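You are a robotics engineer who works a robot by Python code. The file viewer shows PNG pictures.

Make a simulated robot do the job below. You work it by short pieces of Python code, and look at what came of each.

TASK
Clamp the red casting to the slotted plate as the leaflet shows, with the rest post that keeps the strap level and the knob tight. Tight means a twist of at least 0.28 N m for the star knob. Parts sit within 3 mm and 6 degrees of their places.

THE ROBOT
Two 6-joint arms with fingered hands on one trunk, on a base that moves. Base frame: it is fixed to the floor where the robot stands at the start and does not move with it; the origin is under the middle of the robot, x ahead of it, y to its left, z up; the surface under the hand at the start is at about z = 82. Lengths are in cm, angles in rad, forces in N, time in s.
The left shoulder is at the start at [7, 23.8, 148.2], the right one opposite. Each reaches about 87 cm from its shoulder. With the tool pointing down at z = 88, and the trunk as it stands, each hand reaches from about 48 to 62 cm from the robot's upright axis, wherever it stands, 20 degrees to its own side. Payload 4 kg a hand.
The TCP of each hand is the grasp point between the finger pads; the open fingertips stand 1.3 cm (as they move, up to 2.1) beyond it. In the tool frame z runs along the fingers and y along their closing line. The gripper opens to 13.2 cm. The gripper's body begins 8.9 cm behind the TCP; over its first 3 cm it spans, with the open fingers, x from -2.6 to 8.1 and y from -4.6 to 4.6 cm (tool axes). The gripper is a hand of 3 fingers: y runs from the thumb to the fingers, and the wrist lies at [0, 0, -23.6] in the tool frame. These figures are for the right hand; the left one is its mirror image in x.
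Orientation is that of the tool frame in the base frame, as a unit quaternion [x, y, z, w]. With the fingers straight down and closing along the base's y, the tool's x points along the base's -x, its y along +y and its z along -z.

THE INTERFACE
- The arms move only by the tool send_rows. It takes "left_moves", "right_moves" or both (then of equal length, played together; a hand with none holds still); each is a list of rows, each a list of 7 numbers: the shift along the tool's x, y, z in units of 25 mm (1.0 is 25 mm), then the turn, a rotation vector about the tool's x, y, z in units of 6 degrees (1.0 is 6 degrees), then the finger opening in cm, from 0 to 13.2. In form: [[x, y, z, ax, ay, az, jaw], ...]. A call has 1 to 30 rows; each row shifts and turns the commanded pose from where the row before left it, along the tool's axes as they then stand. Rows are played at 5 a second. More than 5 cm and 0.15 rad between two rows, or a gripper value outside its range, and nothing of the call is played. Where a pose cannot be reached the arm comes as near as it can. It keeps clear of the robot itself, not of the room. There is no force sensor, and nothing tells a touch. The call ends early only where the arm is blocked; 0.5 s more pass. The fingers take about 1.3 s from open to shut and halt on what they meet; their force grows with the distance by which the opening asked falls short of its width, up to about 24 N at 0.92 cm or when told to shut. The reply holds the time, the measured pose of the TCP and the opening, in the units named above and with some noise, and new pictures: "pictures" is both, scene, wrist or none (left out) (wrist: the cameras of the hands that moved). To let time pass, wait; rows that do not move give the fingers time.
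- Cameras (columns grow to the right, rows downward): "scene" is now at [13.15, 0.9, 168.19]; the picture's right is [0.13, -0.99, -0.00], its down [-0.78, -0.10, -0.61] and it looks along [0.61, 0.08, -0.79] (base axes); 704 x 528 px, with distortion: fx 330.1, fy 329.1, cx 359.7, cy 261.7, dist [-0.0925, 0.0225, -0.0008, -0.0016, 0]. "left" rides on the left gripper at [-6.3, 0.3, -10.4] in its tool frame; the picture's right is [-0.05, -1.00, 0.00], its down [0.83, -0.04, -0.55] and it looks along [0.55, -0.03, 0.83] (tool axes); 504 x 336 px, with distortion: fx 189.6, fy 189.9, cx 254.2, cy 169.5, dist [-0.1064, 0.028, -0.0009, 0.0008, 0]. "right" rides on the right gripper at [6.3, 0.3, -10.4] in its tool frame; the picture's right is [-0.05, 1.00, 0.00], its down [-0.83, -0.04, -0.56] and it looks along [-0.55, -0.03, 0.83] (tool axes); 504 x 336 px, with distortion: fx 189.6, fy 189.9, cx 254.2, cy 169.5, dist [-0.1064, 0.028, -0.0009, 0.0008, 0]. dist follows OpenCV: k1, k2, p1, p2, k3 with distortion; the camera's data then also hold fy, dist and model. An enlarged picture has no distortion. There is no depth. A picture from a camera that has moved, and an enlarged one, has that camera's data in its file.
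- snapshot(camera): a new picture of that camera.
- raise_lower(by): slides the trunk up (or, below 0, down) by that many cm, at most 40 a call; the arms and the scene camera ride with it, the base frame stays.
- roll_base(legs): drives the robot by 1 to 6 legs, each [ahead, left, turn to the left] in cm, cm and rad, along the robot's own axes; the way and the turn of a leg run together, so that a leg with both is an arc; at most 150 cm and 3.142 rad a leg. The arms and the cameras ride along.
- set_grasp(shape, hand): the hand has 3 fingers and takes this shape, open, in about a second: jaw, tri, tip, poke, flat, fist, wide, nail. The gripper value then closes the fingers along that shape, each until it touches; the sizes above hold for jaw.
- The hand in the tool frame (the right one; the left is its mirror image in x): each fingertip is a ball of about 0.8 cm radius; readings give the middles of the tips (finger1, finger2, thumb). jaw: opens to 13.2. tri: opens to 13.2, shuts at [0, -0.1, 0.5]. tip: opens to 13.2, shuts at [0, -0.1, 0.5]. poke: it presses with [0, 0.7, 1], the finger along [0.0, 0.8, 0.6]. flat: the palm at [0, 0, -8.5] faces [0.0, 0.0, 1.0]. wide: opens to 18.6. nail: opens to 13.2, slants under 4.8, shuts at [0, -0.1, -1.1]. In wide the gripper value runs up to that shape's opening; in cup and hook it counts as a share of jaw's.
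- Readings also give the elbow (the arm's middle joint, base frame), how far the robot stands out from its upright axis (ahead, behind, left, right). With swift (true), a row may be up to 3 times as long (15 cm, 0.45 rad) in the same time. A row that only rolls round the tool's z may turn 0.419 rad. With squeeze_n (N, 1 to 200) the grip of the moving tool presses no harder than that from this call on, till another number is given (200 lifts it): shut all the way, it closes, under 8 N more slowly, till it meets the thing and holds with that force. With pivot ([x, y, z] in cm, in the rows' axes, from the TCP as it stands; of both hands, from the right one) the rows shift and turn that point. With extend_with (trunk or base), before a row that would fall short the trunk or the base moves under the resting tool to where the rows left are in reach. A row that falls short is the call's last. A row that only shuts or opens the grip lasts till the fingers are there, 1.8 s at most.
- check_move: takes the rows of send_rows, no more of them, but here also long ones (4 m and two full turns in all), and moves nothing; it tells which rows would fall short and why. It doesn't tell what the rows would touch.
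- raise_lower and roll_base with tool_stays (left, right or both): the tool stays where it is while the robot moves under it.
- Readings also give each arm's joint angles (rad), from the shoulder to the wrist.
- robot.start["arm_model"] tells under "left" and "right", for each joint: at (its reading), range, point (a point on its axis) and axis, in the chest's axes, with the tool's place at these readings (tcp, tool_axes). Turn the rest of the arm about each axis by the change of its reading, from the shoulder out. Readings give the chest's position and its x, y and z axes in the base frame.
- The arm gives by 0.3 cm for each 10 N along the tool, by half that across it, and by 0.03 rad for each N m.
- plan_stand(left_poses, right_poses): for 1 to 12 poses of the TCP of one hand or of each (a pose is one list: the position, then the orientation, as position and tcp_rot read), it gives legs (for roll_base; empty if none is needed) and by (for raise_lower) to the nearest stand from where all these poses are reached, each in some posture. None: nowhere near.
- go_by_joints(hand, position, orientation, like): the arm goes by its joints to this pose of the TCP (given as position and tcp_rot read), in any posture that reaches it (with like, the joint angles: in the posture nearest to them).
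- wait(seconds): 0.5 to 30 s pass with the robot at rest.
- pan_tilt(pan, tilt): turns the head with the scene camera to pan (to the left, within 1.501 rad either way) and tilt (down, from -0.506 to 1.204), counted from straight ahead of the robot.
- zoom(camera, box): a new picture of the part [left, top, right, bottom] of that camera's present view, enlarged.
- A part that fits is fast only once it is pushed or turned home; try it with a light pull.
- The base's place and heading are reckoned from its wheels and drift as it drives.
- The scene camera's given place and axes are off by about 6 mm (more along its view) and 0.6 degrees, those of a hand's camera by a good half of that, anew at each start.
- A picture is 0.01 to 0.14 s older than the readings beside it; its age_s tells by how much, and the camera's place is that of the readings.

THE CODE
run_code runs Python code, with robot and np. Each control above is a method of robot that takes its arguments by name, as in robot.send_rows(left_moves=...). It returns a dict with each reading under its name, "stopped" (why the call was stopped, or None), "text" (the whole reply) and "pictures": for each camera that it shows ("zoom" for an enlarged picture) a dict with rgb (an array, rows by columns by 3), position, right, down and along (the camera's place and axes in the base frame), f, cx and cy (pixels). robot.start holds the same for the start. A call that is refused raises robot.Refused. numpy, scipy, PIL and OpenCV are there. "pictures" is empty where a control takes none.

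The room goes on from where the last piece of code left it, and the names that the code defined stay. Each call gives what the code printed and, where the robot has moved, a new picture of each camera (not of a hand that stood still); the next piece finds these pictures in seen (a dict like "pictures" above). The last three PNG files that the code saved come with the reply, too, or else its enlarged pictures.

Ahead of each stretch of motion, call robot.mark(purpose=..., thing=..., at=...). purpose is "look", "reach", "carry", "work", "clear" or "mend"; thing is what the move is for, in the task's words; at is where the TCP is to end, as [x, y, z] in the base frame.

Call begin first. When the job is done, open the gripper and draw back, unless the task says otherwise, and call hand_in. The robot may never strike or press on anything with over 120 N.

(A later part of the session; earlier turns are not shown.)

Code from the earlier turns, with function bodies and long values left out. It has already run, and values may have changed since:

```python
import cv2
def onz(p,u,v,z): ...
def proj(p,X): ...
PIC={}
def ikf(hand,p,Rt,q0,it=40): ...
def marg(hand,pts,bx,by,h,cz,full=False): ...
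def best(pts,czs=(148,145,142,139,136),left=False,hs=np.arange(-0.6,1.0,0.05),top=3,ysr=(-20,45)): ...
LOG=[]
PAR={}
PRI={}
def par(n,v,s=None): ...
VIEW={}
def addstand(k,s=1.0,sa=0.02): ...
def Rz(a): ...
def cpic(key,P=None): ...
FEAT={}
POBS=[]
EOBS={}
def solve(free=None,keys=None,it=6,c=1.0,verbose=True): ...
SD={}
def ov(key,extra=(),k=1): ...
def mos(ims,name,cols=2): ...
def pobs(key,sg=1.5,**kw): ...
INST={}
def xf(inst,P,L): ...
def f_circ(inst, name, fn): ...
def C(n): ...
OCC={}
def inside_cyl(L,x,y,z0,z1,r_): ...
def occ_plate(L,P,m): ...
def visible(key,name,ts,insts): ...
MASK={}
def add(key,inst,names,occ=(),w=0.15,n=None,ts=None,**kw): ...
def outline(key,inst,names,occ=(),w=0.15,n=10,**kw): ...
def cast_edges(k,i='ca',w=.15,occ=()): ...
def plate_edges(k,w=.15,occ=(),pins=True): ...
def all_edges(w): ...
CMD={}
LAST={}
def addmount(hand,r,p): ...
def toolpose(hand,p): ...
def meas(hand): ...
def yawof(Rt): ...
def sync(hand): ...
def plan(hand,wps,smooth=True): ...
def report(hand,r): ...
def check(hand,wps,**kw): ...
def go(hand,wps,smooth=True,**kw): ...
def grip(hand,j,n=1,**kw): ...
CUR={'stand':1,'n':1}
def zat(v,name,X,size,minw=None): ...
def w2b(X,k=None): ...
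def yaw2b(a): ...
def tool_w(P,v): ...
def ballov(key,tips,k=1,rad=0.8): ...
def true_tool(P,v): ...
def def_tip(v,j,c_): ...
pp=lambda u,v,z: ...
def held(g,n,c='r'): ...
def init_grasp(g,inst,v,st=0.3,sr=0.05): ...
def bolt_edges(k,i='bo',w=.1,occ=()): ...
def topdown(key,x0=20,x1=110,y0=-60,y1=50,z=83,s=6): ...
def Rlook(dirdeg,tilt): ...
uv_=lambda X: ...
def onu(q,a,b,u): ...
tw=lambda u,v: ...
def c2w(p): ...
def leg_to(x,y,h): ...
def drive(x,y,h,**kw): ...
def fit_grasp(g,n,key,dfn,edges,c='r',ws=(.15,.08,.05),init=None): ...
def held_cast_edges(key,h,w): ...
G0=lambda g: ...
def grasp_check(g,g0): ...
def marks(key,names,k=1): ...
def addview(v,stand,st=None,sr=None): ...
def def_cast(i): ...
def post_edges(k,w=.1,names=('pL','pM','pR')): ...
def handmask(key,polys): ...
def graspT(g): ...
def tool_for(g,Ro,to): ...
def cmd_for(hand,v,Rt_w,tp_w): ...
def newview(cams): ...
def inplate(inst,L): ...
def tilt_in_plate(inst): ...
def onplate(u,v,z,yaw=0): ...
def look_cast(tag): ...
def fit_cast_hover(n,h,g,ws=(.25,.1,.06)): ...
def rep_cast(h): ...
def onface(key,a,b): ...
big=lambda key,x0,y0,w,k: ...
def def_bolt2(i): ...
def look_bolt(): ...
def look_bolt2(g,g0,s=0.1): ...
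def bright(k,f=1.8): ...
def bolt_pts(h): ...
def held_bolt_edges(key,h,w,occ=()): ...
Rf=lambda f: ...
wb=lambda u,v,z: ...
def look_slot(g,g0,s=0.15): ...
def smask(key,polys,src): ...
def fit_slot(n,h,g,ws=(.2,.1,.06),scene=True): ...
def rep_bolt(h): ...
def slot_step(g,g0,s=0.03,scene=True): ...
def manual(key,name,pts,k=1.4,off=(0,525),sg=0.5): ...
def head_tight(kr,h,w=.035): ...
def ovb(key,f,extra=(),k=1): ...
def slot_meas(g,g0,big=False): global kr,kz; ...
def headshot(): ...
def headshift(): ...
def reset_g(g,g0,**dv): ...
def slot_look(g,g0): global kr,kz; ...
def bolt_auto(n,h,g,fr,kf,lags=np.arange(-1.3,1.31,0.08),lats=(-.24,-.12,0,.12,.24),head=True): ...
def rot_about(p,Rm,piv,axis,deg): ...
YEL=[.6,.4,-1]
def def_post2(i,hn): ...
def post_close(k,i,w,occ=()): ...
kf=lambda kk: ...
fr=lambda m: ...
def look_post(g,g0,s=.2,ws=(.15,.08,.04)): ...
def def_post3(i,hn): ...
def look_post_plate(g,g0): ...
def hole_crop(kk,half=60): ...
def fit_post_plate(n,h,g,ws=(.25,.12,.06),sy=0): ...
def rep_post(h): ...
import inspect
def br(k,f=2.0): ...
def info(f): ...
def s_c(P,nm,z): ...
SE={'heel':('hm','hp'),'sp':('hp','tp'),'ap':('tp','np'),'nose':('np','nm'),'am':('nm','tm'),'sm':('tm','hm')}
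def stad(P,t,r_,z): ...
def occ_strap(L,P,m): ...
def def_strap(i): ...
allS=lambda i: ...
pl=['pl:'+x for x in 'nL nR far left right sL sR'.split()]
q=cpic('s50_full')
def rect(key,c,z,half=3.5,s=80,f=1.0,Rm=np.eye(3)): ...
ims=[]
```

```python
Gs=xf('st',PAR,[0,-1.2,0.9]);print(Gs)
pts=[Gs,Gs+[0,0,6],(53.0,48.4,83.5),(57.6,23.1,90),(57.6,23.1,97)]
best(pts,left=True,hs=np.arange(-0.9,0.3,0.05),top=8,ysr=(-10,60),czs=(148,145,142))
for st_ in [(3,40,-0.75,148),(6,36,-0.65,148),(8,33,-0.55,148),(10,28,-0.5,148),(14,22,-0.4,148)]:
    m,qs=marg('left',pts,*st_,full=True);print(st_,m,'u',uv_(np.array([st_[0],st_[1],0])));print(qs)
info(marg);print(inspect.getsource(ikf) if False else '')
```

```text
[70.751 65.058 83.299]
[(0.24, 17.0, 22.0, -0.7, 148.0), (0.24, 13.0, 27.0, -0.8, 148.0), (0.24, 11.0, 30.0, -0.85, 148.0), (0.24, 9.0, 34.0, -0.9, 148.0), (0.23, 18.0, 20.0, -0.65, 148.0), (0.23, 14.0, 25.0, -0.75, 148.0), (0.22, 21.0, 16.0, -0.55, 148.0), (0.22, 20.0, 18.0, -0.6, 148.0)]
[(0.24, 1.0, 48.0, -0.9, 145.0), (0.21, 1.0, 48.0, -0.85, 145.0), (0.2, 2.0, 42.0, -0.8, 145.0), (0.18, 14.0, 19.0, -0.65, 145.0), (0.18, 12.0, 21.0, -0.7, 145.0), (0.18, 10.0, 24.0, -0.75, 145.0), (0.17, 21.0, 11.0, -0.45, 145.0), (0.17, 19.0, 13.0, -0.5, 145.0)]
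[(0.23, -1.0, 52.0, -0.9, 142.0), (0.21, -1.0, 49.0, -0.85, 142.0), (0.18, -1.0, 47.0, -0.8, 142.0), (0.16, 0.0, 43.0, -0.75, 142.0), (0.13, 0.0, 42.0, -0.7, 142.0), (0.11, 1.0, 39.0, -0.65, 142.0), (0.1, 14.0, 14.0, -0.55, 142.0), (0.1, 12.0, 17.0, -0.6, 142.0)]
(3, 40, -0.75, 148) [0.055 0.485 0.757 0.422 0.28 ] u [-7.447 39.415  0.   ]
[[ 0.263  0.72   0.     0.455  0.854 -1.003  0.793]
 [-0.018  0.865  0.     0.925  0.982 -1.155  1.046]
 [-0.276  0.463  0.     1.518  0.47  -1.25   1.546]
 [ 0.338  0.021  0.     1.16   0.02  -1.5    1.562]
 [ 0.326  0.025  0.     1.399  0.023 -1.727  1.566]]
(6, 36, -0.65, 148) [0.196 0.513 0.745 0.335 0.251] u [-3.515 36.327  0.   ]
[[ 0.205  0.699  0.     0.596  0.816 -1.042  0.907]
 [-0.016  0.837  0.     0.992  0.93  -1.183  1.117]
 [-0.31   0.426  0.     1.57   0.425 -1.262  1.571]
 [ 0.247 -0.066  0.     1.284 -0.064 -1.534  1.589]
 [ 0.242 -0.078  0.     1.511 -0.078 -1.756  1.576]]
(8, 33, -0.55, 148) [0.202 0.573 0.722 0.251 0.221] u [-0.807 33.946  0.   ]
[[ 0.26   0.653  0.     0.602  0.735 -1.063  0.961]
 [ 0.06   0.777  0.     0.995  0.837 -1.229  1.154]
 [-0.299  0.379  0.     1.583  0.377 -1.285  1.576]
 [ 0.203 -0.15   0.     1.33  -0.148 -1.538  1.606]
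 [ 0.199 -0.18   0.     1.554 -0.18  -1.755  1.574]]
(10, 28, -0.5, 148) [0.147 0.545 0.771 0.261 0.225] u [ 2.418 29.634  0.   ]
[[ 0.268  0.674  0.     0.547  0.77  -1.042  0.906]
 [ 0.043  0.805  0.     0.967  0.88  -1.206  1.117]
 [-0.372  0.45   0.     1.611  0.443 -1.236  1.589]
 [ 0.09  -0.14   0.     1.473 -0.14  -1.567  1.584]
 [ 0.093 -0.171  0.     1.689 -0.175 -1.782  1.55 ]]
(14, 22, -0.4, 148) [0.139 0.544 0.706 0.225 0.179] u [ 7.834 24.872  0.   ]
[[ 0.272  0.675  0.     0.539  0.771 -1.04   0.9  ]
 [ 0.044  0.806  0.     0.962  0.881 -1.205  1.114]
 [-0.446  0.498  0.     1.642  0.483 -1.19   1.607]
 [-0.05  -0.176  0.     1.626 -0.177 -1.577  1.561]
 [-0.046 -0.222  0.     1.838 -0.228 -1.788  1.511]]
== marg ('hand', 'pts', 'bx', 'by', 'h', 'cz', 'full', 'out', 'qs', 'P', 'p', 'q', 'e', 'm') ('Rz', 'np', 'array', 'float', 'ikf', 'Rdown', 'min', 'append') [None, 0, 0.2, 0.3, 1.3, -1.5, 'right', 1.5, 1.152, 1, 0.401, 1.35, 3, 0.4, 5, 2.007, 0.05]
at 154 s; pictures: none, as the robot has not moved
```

```python
for st_ in [(6,41,-0.8,148),(7,41,-0.8,148),(6,43,-0.8,148),(6,41,-0.8,146),(8,41,-0.75,148)]:
    m,qs=marg('left',pts,*st_,full=True);print(st_,m,[np.round(Rz(-st_[2])@(np.array(p)-[st_[0],st_[1],0]),1)[:2].tolist() for p in pts]);print(qs[[0,2,3]])
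print(w2b([6.5,42,0]),yaw2b(-0.8))
```

```text
(6, 41, -0.8, 148) [0.42  0.389 0.763 0.417 0.247] [[27.9, 63.2], [27.9, 63.2], [27.4, 38.9], [48.8, 24.5], [48.8, 24.5]]
[[-0.073  0.784  0.     0.82   0.983 -1.008  0.965]
 [-0.389  0.464  0.     1.616  0.455 -1.225  1.593]
 [ 0.243  0.016  0.     1.292  0.015 -1.537  1.566]]
(7, 41, -0.8, 148) [0.487 0.373 0.741 0.401 0.24 ] [[27.2, 62.5], [27.2, 62.5], [26.7, 38.2], [48.1, 23.8], [48.1, 23.8]]
[[-0.13   0.792  0.     0.887  0.994 -1.001  1.008]
 [-0.411  0.451  0.     1.641  0.439 -1.225  1.603]
 [ 0.219 -0.     0.     1.324 -0.001 -1.545  1.571]]
(6, 43, -0.8, 148) [0.456 0.418 0.747 0.386 0.263] [[29.3, 61.8], [29.3, 61.8], [28.9, 37.5], [50.2, 23.2], [50.2, 23.2]]
[[-0.058  0.762  0.     0.856  0.935 -1.029  1.015]
 [-0.344  0.413  0.     1.605  0.408 -1.26   1.586]
 [ 0.293 -0.015  0.     1.224 -0.015 -1.519  1.576]]
(6, 41, -0.8, 146) [0.513 0.316 0.735 0.404 0.186] [[27.9, 63.2], [27.9, 63.2], [27.4, 38.9], [48.8, 24.5], [48.8, 24.5]]
[[-0.152  0.837  0.     0.943  1.022 -1.036  1.039]
 [-0.417  0.504  0.     1.695  0.481 -1.265  1.634]
 [ 0.236  0.017  0.     1.364  0.016 -1.603  1.567]]
(8, 41, -0.75, 148) [0.53  0.424 0.742 0.329 0.248] [[29.5, 60.4], [29.5, 60.4], [27.9, 36.1], [48.5, 20.7], [48.5, 20.7]]
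[[-0.093  0.755  0.     0.93   0.913 -1.039  1.076]
 [-0.376  0.384  0.     1.644  0.374 -1.265  1.6  ]
 [ 0.234 -0.072  0.     1.301 -0.071 -1.538  1.59 ]]
[ 7.326 41.169  0.   ] -49.285415362352815
at 154 s; pictures: none, as the robot has not moved
```

```python
robot.mark(purpose='reach',thing='strap',at=[float(x) for x in w2b(Gs)])
tb=w2b([6,41,0])
r=drive(tb[0],tb[1],-0.845)
r=robot.pan_tilt(pan=0.72,tilt=0.95);LOG.append(r);LAST['r']=r
sync('left');sync('right')
addstand(7,3,0.06);CUR['stand']=7
for c in 'xya': PAR['b7.'+c]=PAR['b6.'+c]
n=newview('sl');print(n,r['text'][:900])
zat(f's{n}','plate',xf('pl',PAR,[0,0,1]),15)
mos([ov(f's{n}_plate',pl),ov(f'l{n}_full',pl,1.4)],'a.png',2)
```

```text
leg [ 5.863 23.737 -1.35 ]
stopped None base [7.17, 39.53, -0.837] chest [7.21, 39.46, 148.01] R [11.16, -19.06, 106.01] 4.51 L [66.29, 30.76, 106.02] 13.19
201 clock: 160.3
left_position: [66.32, 30.81, 106.01]
left_tcp_rot: [0.285, 0.959, 0.0, -0.001]
left_grip_width: 13.19
left_shape: jaw
left_fingertips: [[-1.24, 7.38, 0.43], [1.17, 7.36, 0.47], [-0.04, -7.47, 0.4]]
left_joint angles: [0.204, 0.504, 0.0, 1.751, 0.529, -1.93, 1.922]
left_elbow: [46.44, 54.43, 121.22]
right_position: [11.26, -19.05, 106.1]
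right_tcp_rot: [0.999, -0.043, -0.002, 0.004]
right_grip_width: 4.51
right_shape: tip
right_fingertips: [[1.17, 3.16, 0.54], [-1.14, 3.04, 0.43], [0.05, -3.15, 0.37]]
right_joint angles: [0.204, 0.447, 0.0, 1.777, 0.466, -1.955, 0.915]
right_elbow: [-10.34, 2.59, 120.2]
trunk travel left (down, up): [-92.6, 1.4]
robot x, y, heading: [7.17, 39.53, -0.837]
stands out: [54.9, 25.1, 46.5, 44.1]
chest position: [7.24, 39.51, 148.01]
chest axes: [[0.6708, -0.7416, -0.0022], [0.7416, 0.6708, -0.0001], [0.0015, -0.0016, 1.0]]
head pan, tilt: [0.721,
at 160 s; pictures: scene, right, left, a.png
```

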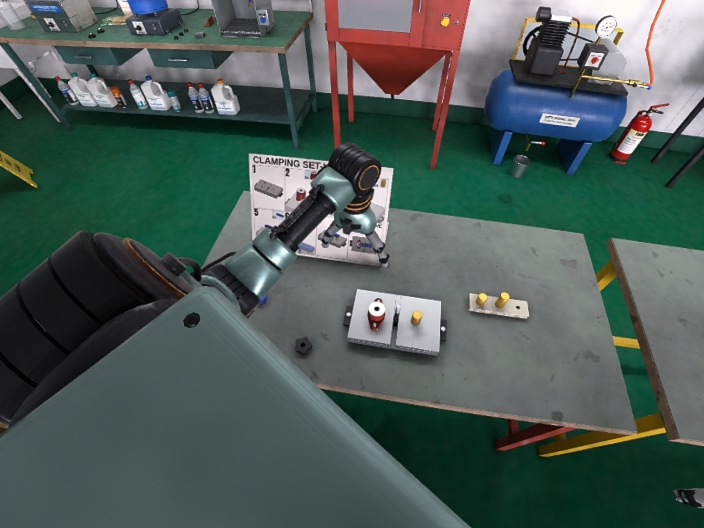

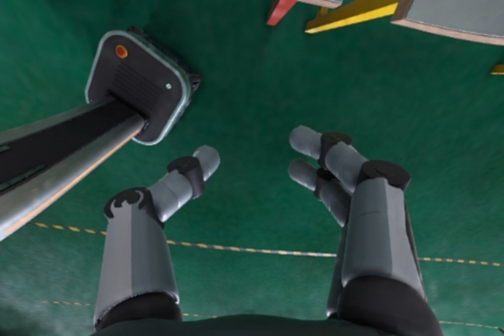

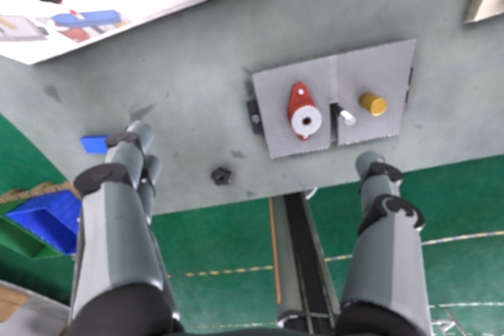

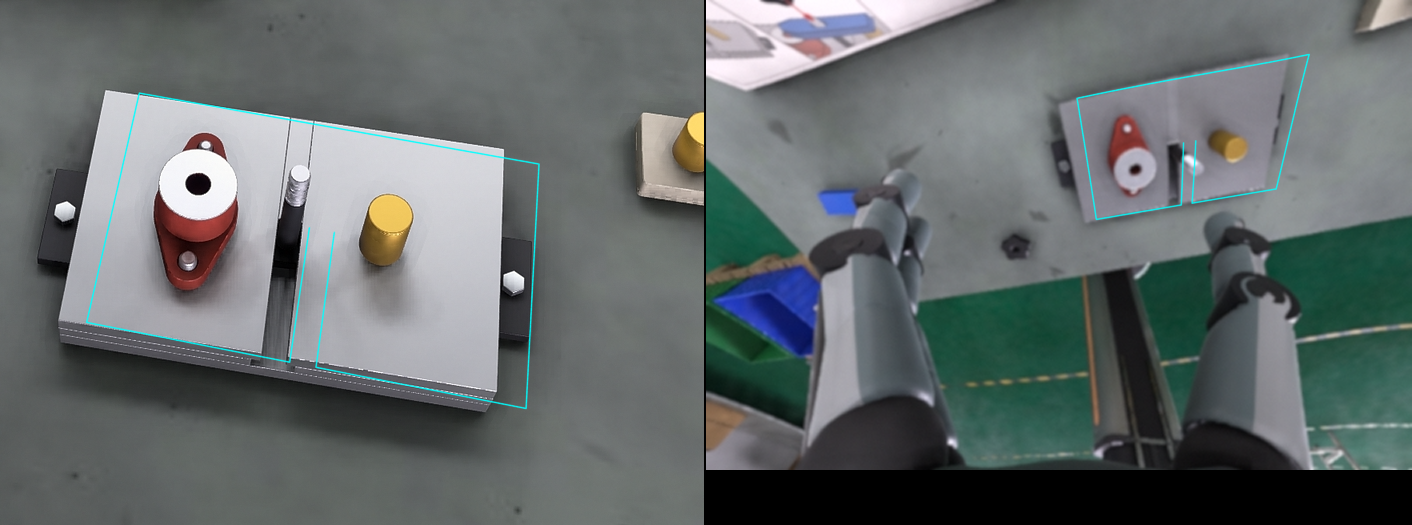

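```python
pobs('s201_plate',FL=(106,90),FR=(504,149),NL=(60,321),NR=(496,391))
solve(lambda m:m.startswith('b7.'),lambda k:k=='s201_plate')
POBS[:]=[o for o in POBS if o[0]!='s201_plate']
print([k for k in INST if not k.startswith(('H','B','P'))])
zat('l201','plate',xf('pl',PAR,[0,0,1]),10);zat('l201','knob',np.array([53.03,48.35,83.3]),3.5);zat('s201','knob',np.array([53.03,48.35,83.3]),3.2,minw=36)
zat('s201','mid',xf('pl',PAR,[0,0,3]),6.5)
Rt,tp=true_tool(PAR,'l201');tips=LAST['r']['left_fingertips']
zat('l201','fing',tp+Rt@np.array([0,7.4,.45]),2.0);zat('l201','thumb',tp+Rt@np.array([0,-7.4,.45]),1.5)
mos([ov('s201_plate',pl),ov('l201_plate',pl,1.4),ballov('l201_fing',tips,1.4),ballov('l201_thumb',tips,1.4),br('l201_knob'),PIC['s201_mid']['rgb']],'a.png',2)
print([PAR['b7.'+c] for c in 'xya'])
```

```text
solve: params 3 cost 1.8 iters 6 step 0.0048
['pl', 'ca', 'pL', 'pM', 'pR', 'bo', 'cf', 'bp', 'st']
[np.float64(0.19998389118102128), np.float64(2.2115828954908667), np.float64(0.025183638694859015)]
at 160 s; pictures: a.png
```

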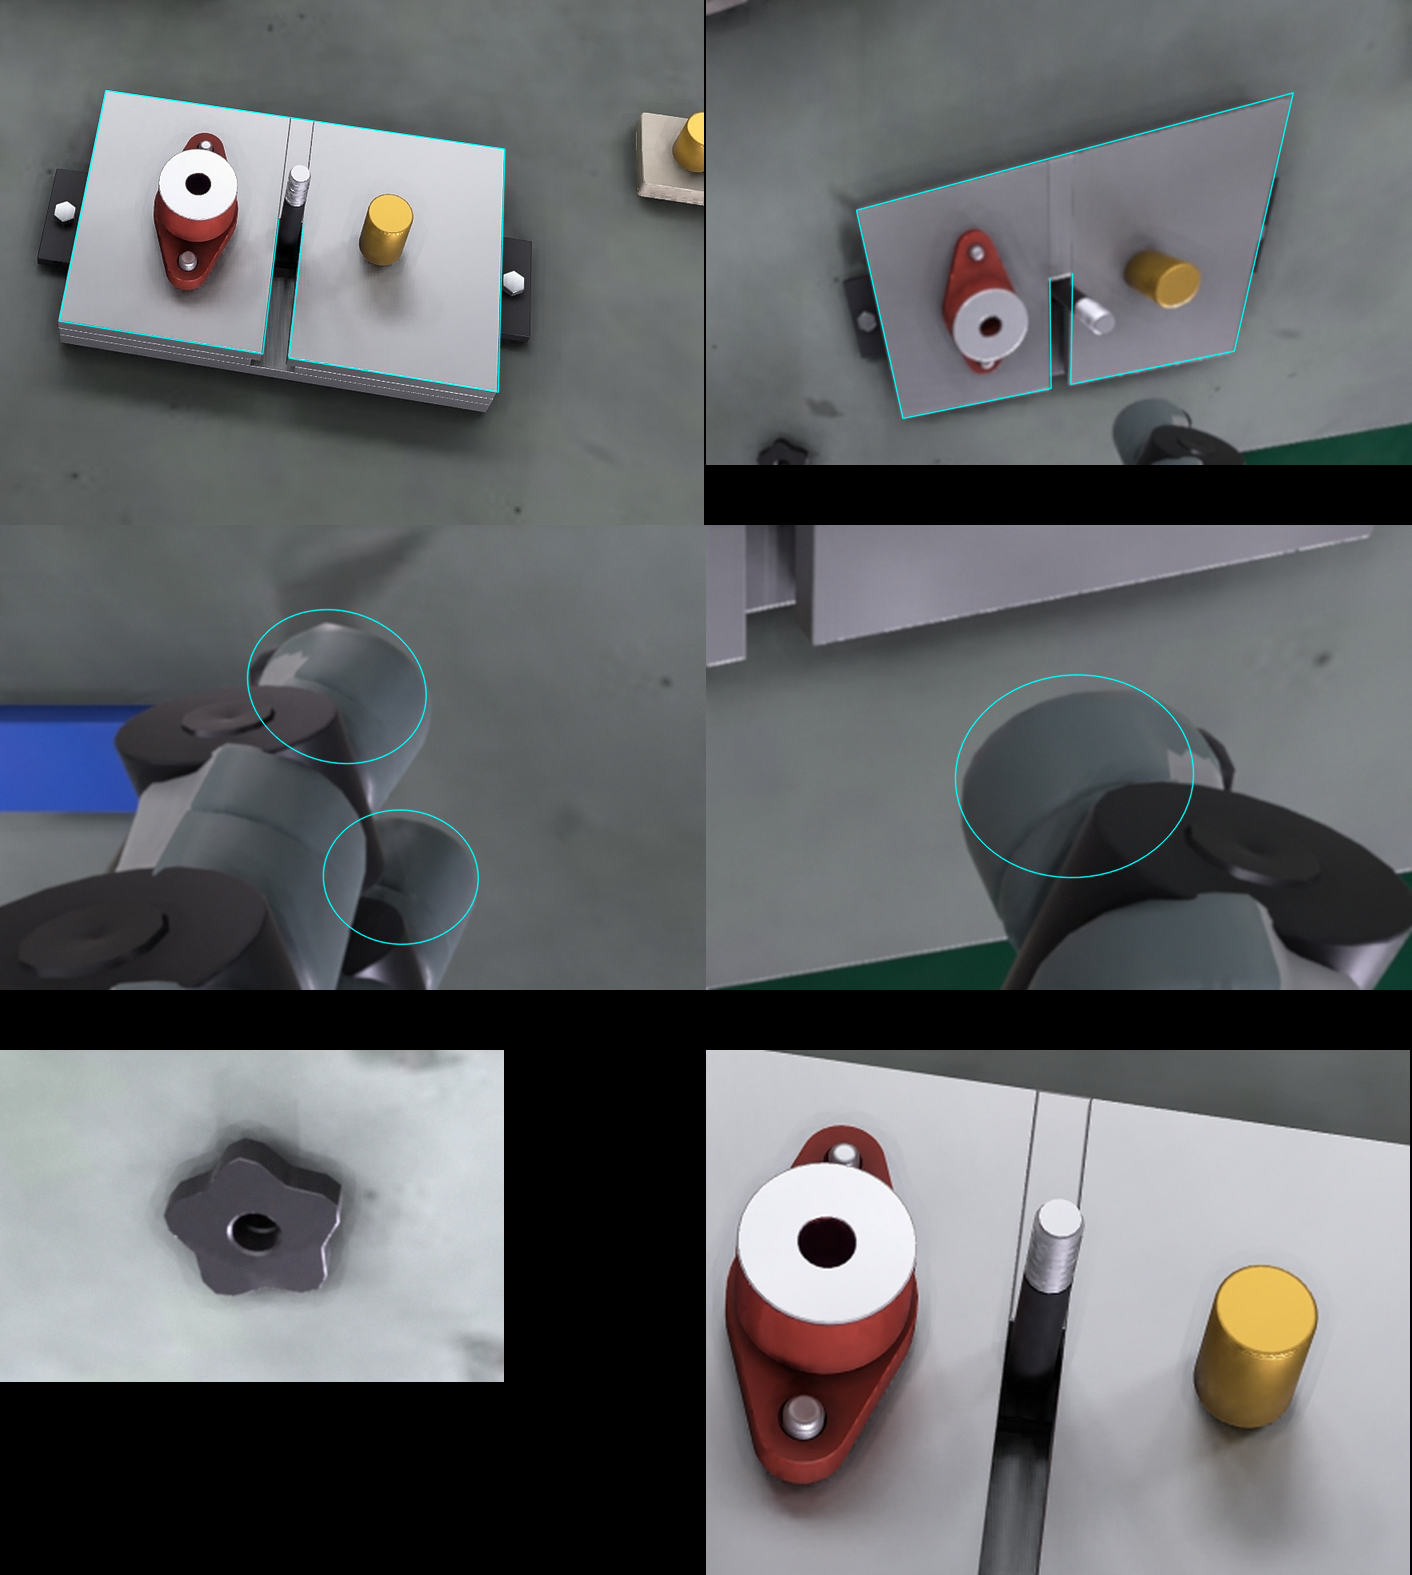

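```python
def mk_on(i,u,v,z):
    par(i+'.u',u,.5);par(i+'.v',v,.5);par(i+'.z',z,.5)
    INST[i]=lambda P,i=i:(INST['pl'](P)[0],xf('pl',P,[P[i+'.u'],P[i+'.v'],P[i+'.z']]))
mk_on('po',0,-5.22,0);def_post3('po','pR.len')
mk_on('ct',0.03,5.41,4.0);f_circ('ct','top',lambda P:(0,0,0,P['C.rt']));f_circ('ct','bore',lambda P:(0,0,0,P['C.ri']))
OCC['ct']=lambda L,P,m:inside_cyl(L,0,0,-4,-.05,2.21+m)|((np.abs(L[...,0])<5)&(np.abs(L[...,1])<2.4-0.28*np.abs(L[...,0])+m)&(L[...,2]<-2.9)&(L[...,2]>-4))
zat('l201','mid',xf('pl',PAR,[0,0,3]),5.5)
for w in (.15,.06):
    for k in ('s201_plate','l201_plate','s50_plate'): add(k,'pl','nL nR far left right sL sR',('bp','ct','po'),w=w,n=24)
    for k in ('s201_mid','l201_mid','s50_plate'):
        add(k,'ct','top bore',w=w,n=40);outline(k,'po','rim',w=w,n=36,ch=YEL);add(k,'po','silL silR',w=w,n=8,ch=YEL);add(k,'po','face',w=.05,n=30,sg=2)
        add(k,'bp','top',w=min(w,.08),n=24)
    solve(lambda m:m.startswith(('b7.','vs201.','vl201.','vs50.','po.','ct.','bp.','cl.')),lambda k:k.split('_')[0] in ('s201','l201','s50','l0','l1'),c=1.5)
print({k:round(float(PAR[k]),4) for k in PAR if k.startswith(('b7.','po.','ct.','bp.','cl.','vl201'))},{k:round(SD[k],3) for k in ('po.z','ct.z')})
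print('post top',inplate('po',[0,0,PAR['pR.len']]),'bolt top',inplate('bp',[0,0,PAR['B.L'] if 'B.L' in PAR else 8.95]))
mos([ov('s201_mid'),ov('l201_mid',k=1.4),ov('s50_plate'),ov('l201_plate',k=1.4)],'a.png',2)
```

```text
solve: params 39 cost 243.8 iters 5 step 0.0009
solve: params 39 cost 251.0 iters 4 step 0.0004
{'cl.t0': -0.1727, 'cl.r0': -0.005, 'cl.t1': 0.1504, 'cl.r1': 0.0018, 'cl.t2': 0.3446, 'cl.r2': -0.0089, 'bp.u': -0.0524, 'bp.v': -0.0068, 'bp.z': -1.9691, 'bp.rx': -0.0032, 'bp.ry': 0.0081, 'bp.a': 0.0001, 'b7.x': 0.2703, 'b7.y': 2.1904, 'b7.a': 0.028, 'vl201.t0': 0.0101, 'vl201.r0': 0.001, 'vl201.t1': 0.0033, 'vl201.r1': 0.0025, 'vl201.t2': -0.012, 'vl201.r2': -0.0033, 'po.u': -0.0066, 'po.v': -5.2345, 'po.z': -0.0113, 'ct.u': 0.0123, 'ct.v': 5.4134, 'ct.z': 4.0099} {'po.z': np.float64(0.02), 'ct.z': np.float64(0.019)}
post top [-0.007 -5.234  3.998] bolt top [0.02  0.022 6.981]
at 160 s; pictures: a.png
```

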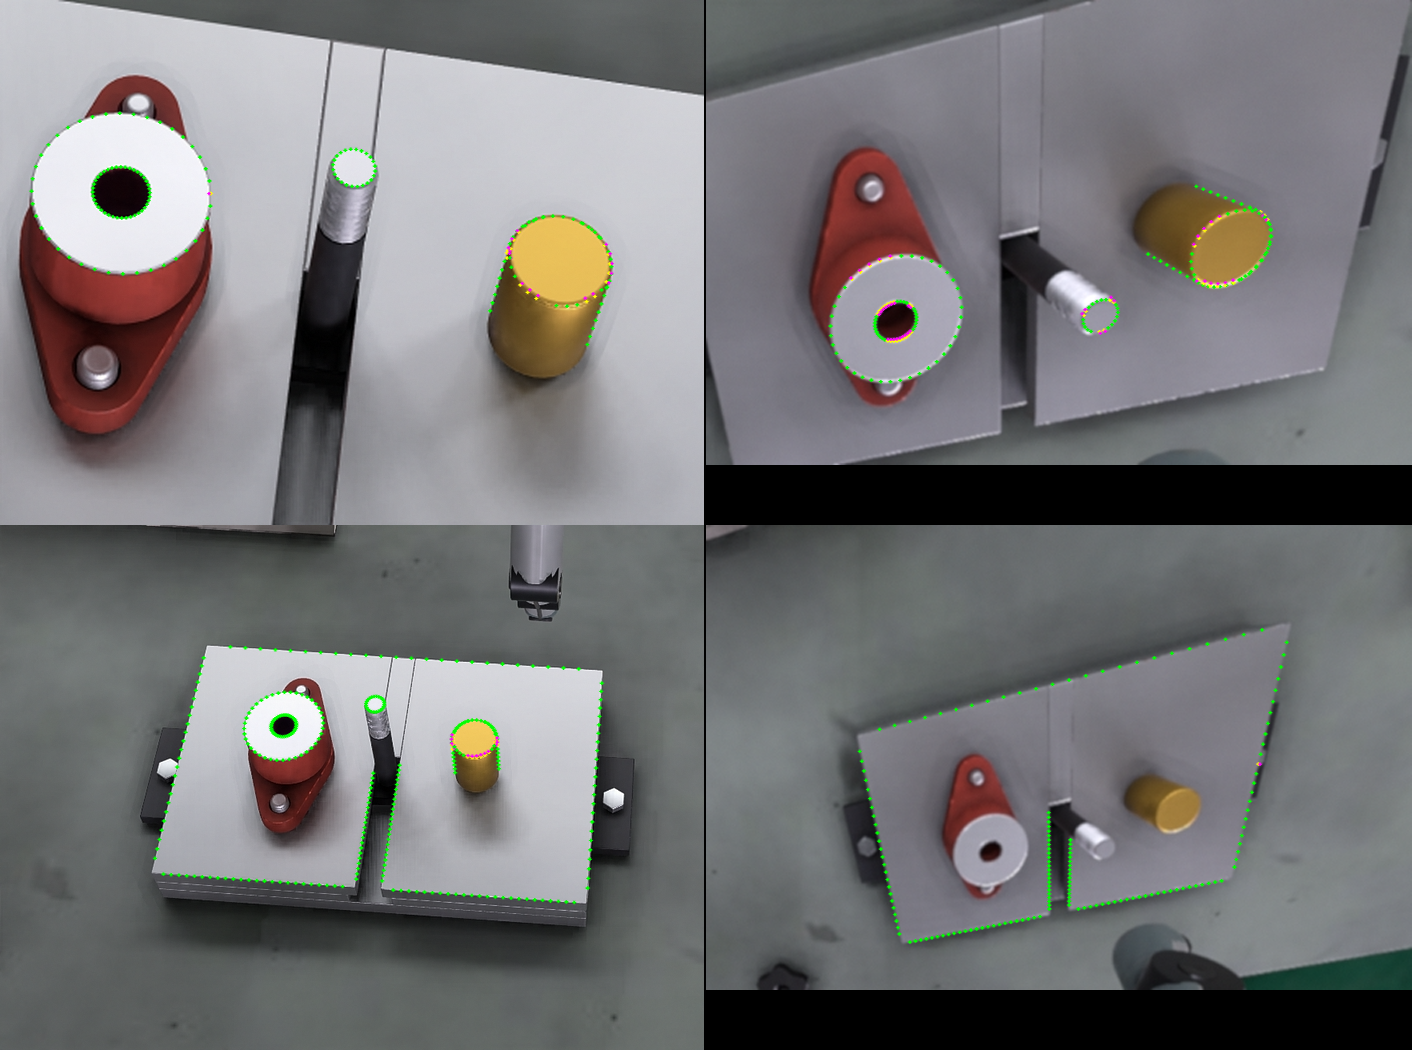

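```python
Ub=Rz(-PAR['b7.a'])@INST['pl'](PAR)[0][:,0];Vb=Rz(-PAR['b7.a'])@INST['pl'](PAR)[0][:,1]
Gs=xf('st',PAR,[0,-1.1,1.47]);gb=w2b(Gs);yb=yaw2b(PAR['st.a']+np.pi/2);print(gb,yb,CMD['left'],yawof(CMD['left'][1]))
robot.mark(purpose='reach',thing='strap',at=[float(x) for x in gb])
p0=CMD['left'][0]
wps=[(np.array([69.0,50,100.]),-82,8.5,3.0,0.14),(gb+[0,0,5.0],yb,5.8,2.5,0.12)]
r=go('left',wps)
n=newview('l');print(n)
zat(f'l{n}','strap',xf('st',PAR,[[0,-6.5,.7],[0,5,.7]]),1.9);zat(f'l{n}','shole',xf('st',PAR,[0,1.5,1.5]),3)
mos([ov(f'l{n}_strap',allS('st'),1.4),ov(f'l{n}_shole',allS('st'),1.4),ballov(f'l{n}_full',r['left_fingertips'],1.4)],'a.png',2)
```

```text
[72.184 62.351 83.869] -119.47116856839729 (array([ 66.156,  30.894, 105.979]), array([[-0.837,  0.547, -0.001],
       [ 0.547,  0.837,  0.001],
       [ 0.002, -0.   , -1.   ]])) -33.13086310280113
t 163.7 stopped None | meas [72.393 62.161 88.757] yaw -119.44 tilt [0.184 0.042] | meas-cmd [ 0.209 -0.191 -0.113] [ 0.042 -0.184  0.026] 
   read [72.41, 62.17, 88.82] grip 5.72 tips [[-1.19, 3.55, 0.42], [1.21, 3.69, 0.51], [-0.03, -3.82, 0.39]] q [-0.328, 0.972, 0.0, 1.134, 1.152, -1.023, -0.099] chest [7.34, 39.68, 147.94]
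202
at 164 s; pictures: scene, left, a.png
```

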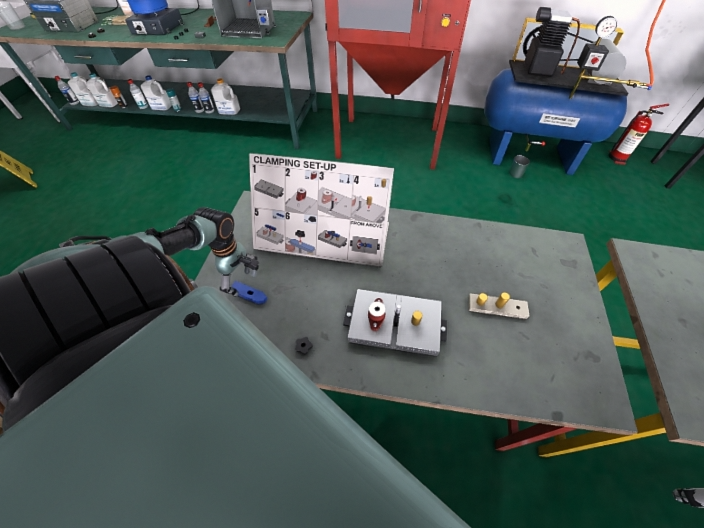

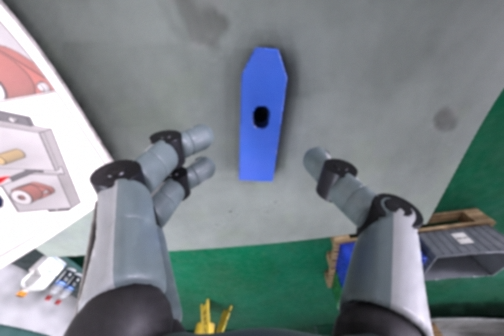

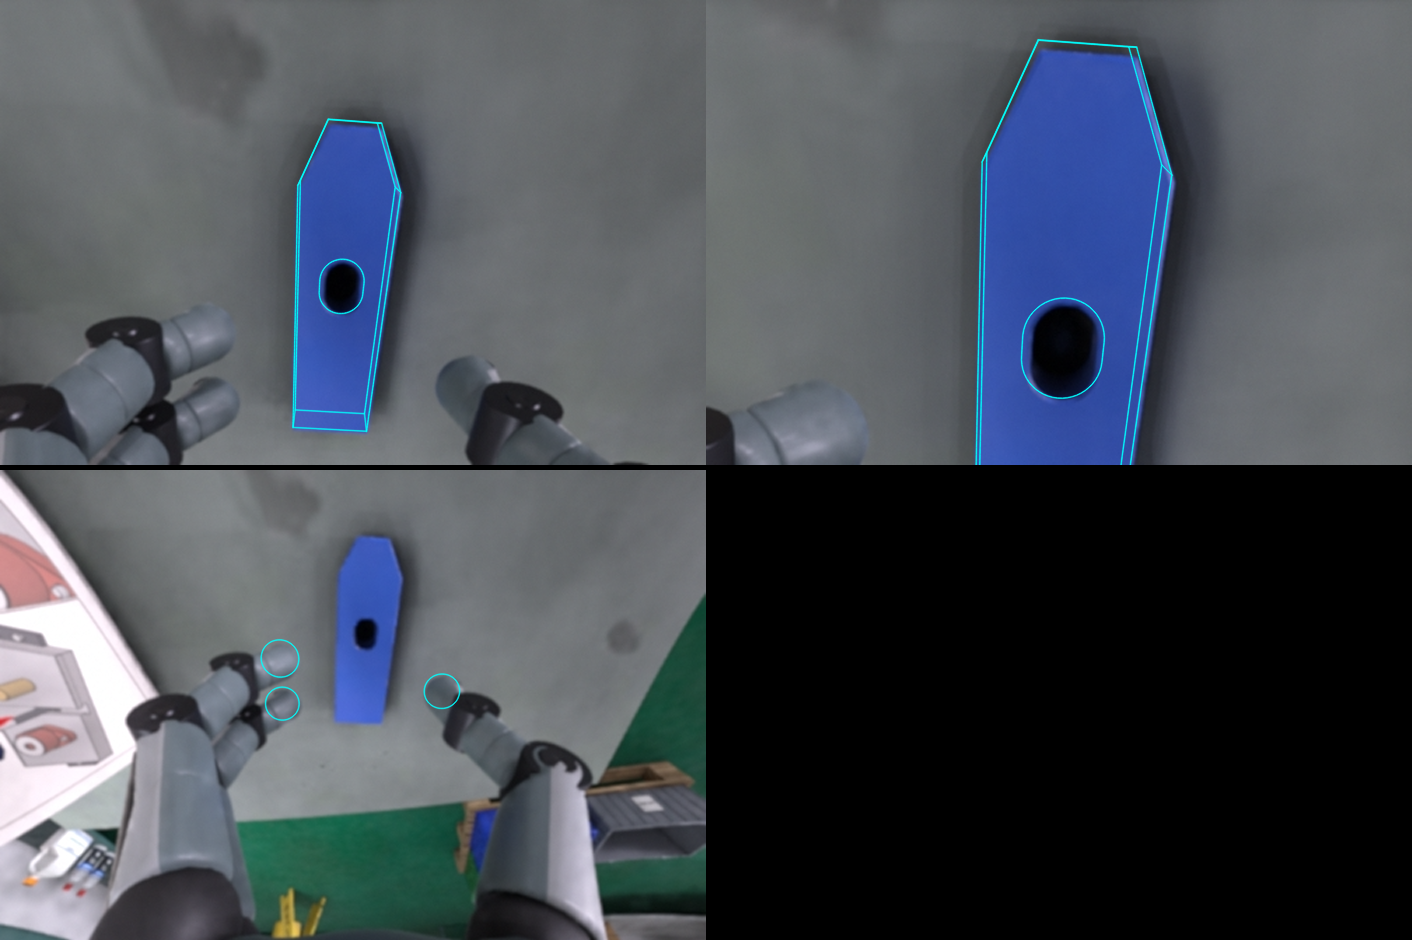

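```python
BLU=[-0.6,-0.4,1]
SN=' '.join([a+b for a in SE for b in 'TB']+[c+'V' for c in ('hm','hp','tp','np','nm','tm')])
def strap_edges(k,i,w,occ=(),hole=True):
    outline(k,i,SN,occ,w=w,n=12,ch=BLU)
def_strap('st')
par('S.hi',0.66,.2);par('S.hc',0.12,.05)
FEAT['st:holei']=lambda P,cam,t:xf('st',P,stad(P,t,P['S.hi'],P['S.t']-P['S.hc']))
addview('s202',7);PIC['s202_full']=robot.snapshot(camera='scene')['pictures']['scene'];zat('s202','strap',xf('st',PAR,[[0,-6.5,.7],[0,5,.7]]),1.9);zat('s202','plate',xf('pl',PAR,[0,0,1]),11.5)
handmask('s202_strap',[[(150,230),(240,230),(243,283),(236,297),(215,300),(150,330)]])
MASK['s1_strap']=[[(0,0),(240,0),(185,200),(140,400),(0,500)],[(290,0),(490,0),(440,195),(340,195)]]
POBS[:]=[o for o in POBS if 'strap' not in o[0]]
for w in (.25,.1,.06):
    for k in ('l202_strap','l202_shole','s50_strap','s1_strap','l1_strap','s202_strap'): strap_edges(k,'st',w)
    add('s202_plate','pl','nL nR far left right sL sR',('bp','ct','po'),w=min(w,.1),n=24)
    for k in ('l202_shole','s50_strap','s1_strap'): add(k,'st','holei',w=min(w,.1),n=32)
    solve(lambda m:m.startswith(('S.','st.','vl202.','vs202.','vl1.','vs1.','vs50.')),lambda k:k.split('_')[0] in ('l202','s202','l1','s1','s50'),c=1.5)
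print({k:round(float(PAR[k]),3) for k in PAR if k.startswith(('S.','st.','vl202'))})
mos([ov('l202_strap',k=1.4),ov('l202_shole',k=1.4),ov('s50_strap'),ov('s202_strap')],'a.png',2)
Rt,tp=true_tool(PAR,'l202');print('tool in strap',INST['st'](PAR)[0].T@(tp-INST['st'](PAR)[1]),np.degrees(np.arctan2(-Rt[1,0],-Rt[0,0])-PAR['st.a']-np.pi/2)%360)
```

```text
solve: params 42 cost 277.1 iters 5 step 0.0005
solve: params 42 cost 260.5 iters 3 step 0.0002
solve: params 42 cost 253.7 iters 2 step 0.0003
{'S.w': 1.711, 'S.t': 1.484, 'S.Ln': 5.031, 'S.Lh': 6.569, 'S.Lt': 3.234, 'S.wn': 0.801, 'S.hr': 0.8, 'S.he': 0.304, 'S.c': 0.06, 'st.x': 70.207, 'st.y': 64.046, 'st.a': -3.629, 'vl202.t0': -0.027, 'vl202.r0': 0.001, 'vl202.t1': 0.01, 'vl202.r1': -0.0, 'vl202.t2': -0.159, 'vl202.r2': -0.0, 'S.hi': 0.646, 'S.hc': 0.111}
tool in strap [-0.315 -0.897  6.489] 0.10093799076658307
at 164 s; pictures: a.png
```

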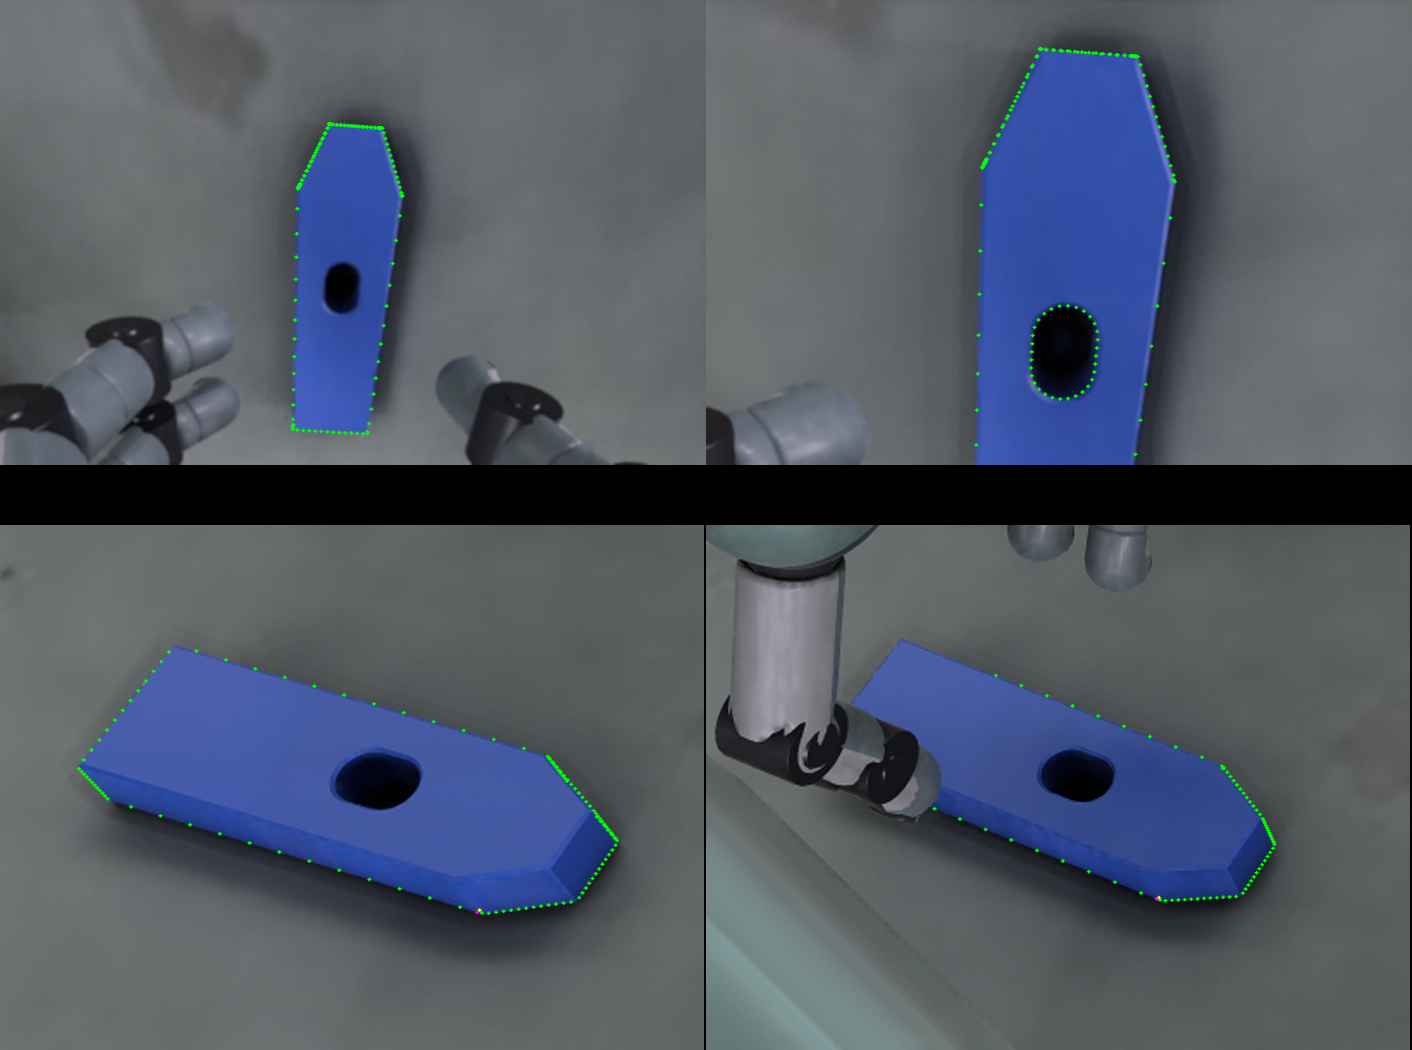

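```python
Rs_=Rz(-PAR['b7.a'])@INST['st'](PAR)[0]
p0,R0=CMD['left'];p1=p0+Rs_@np.array([0.27,-0.12,-4.93])
r=go('left',[(p1+[0,0,1.2],R0,5.0,1.3),(p1,R0,4.5,0.6)],smooth=False)
n=newview('l');print(n)
zat(f'l{n}','strap',xf('st',PAR,[[0,-6.5,.7],[0,5,.7]]),1.9)
handmask(f'l{n}_strap',[])
for w in (.2,.07):
    strap_edges(f'l{n}_strap','st',w);add(f'l{n}_strap','st','holei',w=min(w,.1),n=32)
    solve(lambda m:m.startswith((f'vl{n}.',)),lambda k:k.split('_')[0] in (f'l{n}',),c=1.5)
Rt,tp=true_tool(PAR,f'l{n}');print('tool in strap',INST['st'](PAR)[0].T@(tp-INST['st'](PAR)[1]),np.degrees(np.arctan2(-Rt[1,0],-Rt[0,0])-PAR['st.a']-np.pi/2)%360)
mos([ballov(f'l{n}_strap',r['left_fingertips'],2)],'a.png',1)
```

```text
t 165.3 stopped None | meas [72.236 62.542 84.05 ] yaw -119.45 tilt [0.199 0.056] | meas-cmd [ 0.228 -0.047  0.111] [ 0.056 -0.199  0.022] 
   read [72.22, 62.64, 84.05] grip 4.7 tips [[-1.23, 3.01, 0.51], [1.29, 2.99, 0.51], [0.03, -3.16, 0.37]] q [-0.164, 0.827, 0.0, 0.901, 1.044, -0.993, -0.253] chest [7.35, 39.65, 147.94]
203
solve: params 6 cost 21.3 iters 4 step 0.0007
solve: params 6 cost 10.2 iters 3 step 0.0002
tool in strap [ 0.073 -1.032  1.691] 0.21212891722994032
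at 165 s; pictures: scene, left, a.png
```

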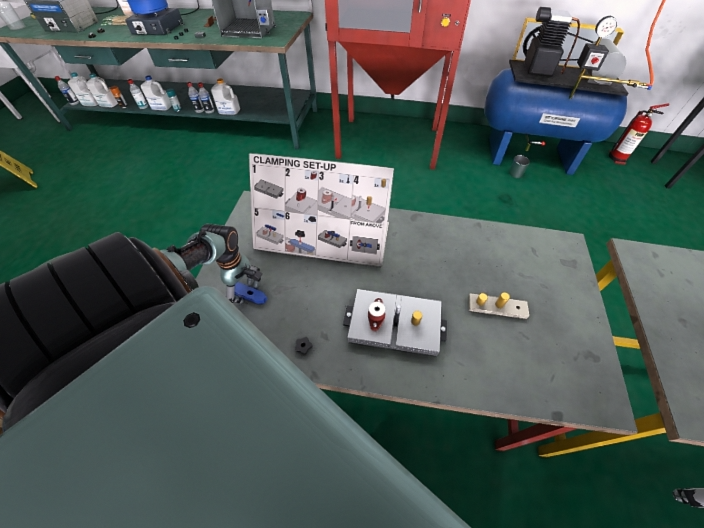

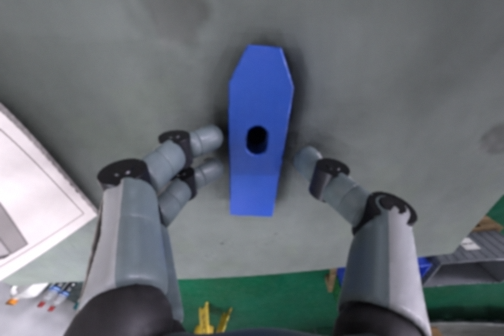

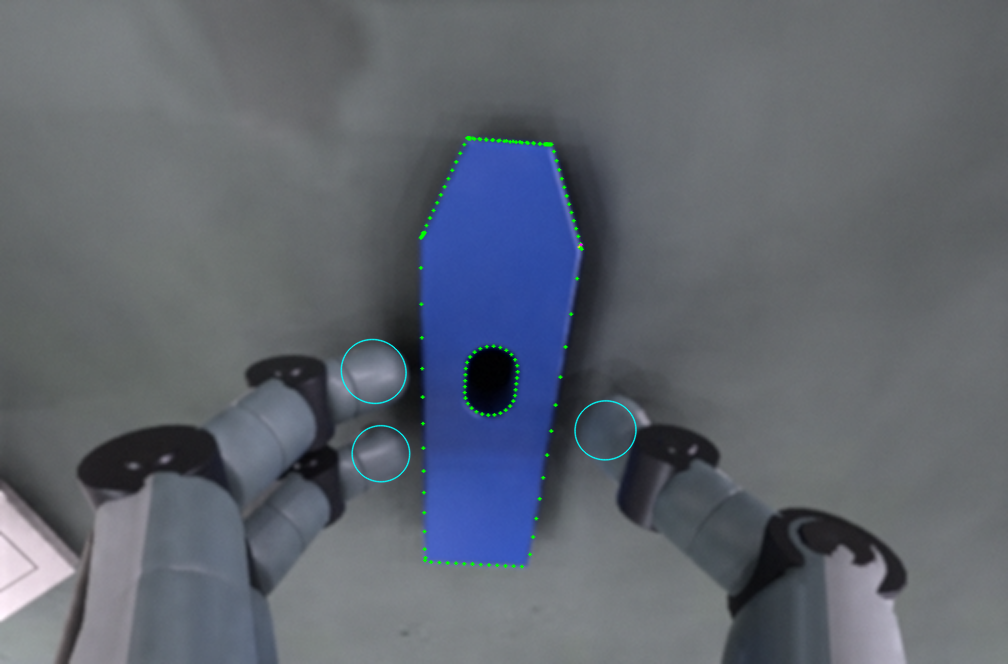

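```python
p0,R0=CMD['left'];p1=p0+[0,0,-0.24]
r=go('left',[(p1,R0,3.9,0.15),(p1,R0,2.6,1)],smooth=False)
n=newview('l');print(n)
def look_strap(g,g0=None,inst=None,st=.15,sr=.04,n=None):
    n=n or newview('l')
    if g0: 
        for c_,v_ in G0(g0).items(): par(f'{g}.{c_}',v_,st if c_ in 'xyz' else sr)
    else: init_grasp(g,inst,f'l{n}',st,sr)
    h=held(g,n,'l');def_strap(h);FEAT[h+':holei']=lambda P,cam,t:xf(h,P,stad(P,t,P['S.hi'],P['S.t']-P['S.hc']))
    zat(f'l{n}','strap',xf(h,PAR,[[0,-6.5,.7],[0,5,.7]]),1.2);zat(f'l{n}','shole',xf(h,PAR,[0,1.0,1.5]),2.2)
    return n,h
n,h=look_strap('Sa',inst='st',n=n)
mos([ballov(f'l{n}_strap',r['left_fingertips'],1.4),ov(f'l{n}_shole',allS(h),1.4),ov(f'l{n}_full',allS(h),1.4)],'a.png',2);print(G0('Sa'))
```

```text
t 167.5 stopped None | meas [72.02  62.508 83.735] yaw -119.37 tilt [0.141 0.146] | meas-cmd [ 0.012 -0.081  0.035] [ 0.146 -0.141  0.099] 
   read [72.19, 62.7, 83.7] grip 3.13 tips [[-1.17, 2.44, 0.54], [1.21, 2.38, 0.48], [0.0, -2.22, 0.27]] q [-0.159, 0.822, 0.0, 0.892, 1.038, -0.99, -0.257] chest [7.38, 39.69, 147.94]
204
{'x': -1.1096304145874192, 'y': 0.20853851187981243, 'z': 1.3317660342043929, 'a': -1.5735939413170916, 'rx': 0.0, 'ry': 0.0}
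at 168 s; pictures: scene, left, a.png
```

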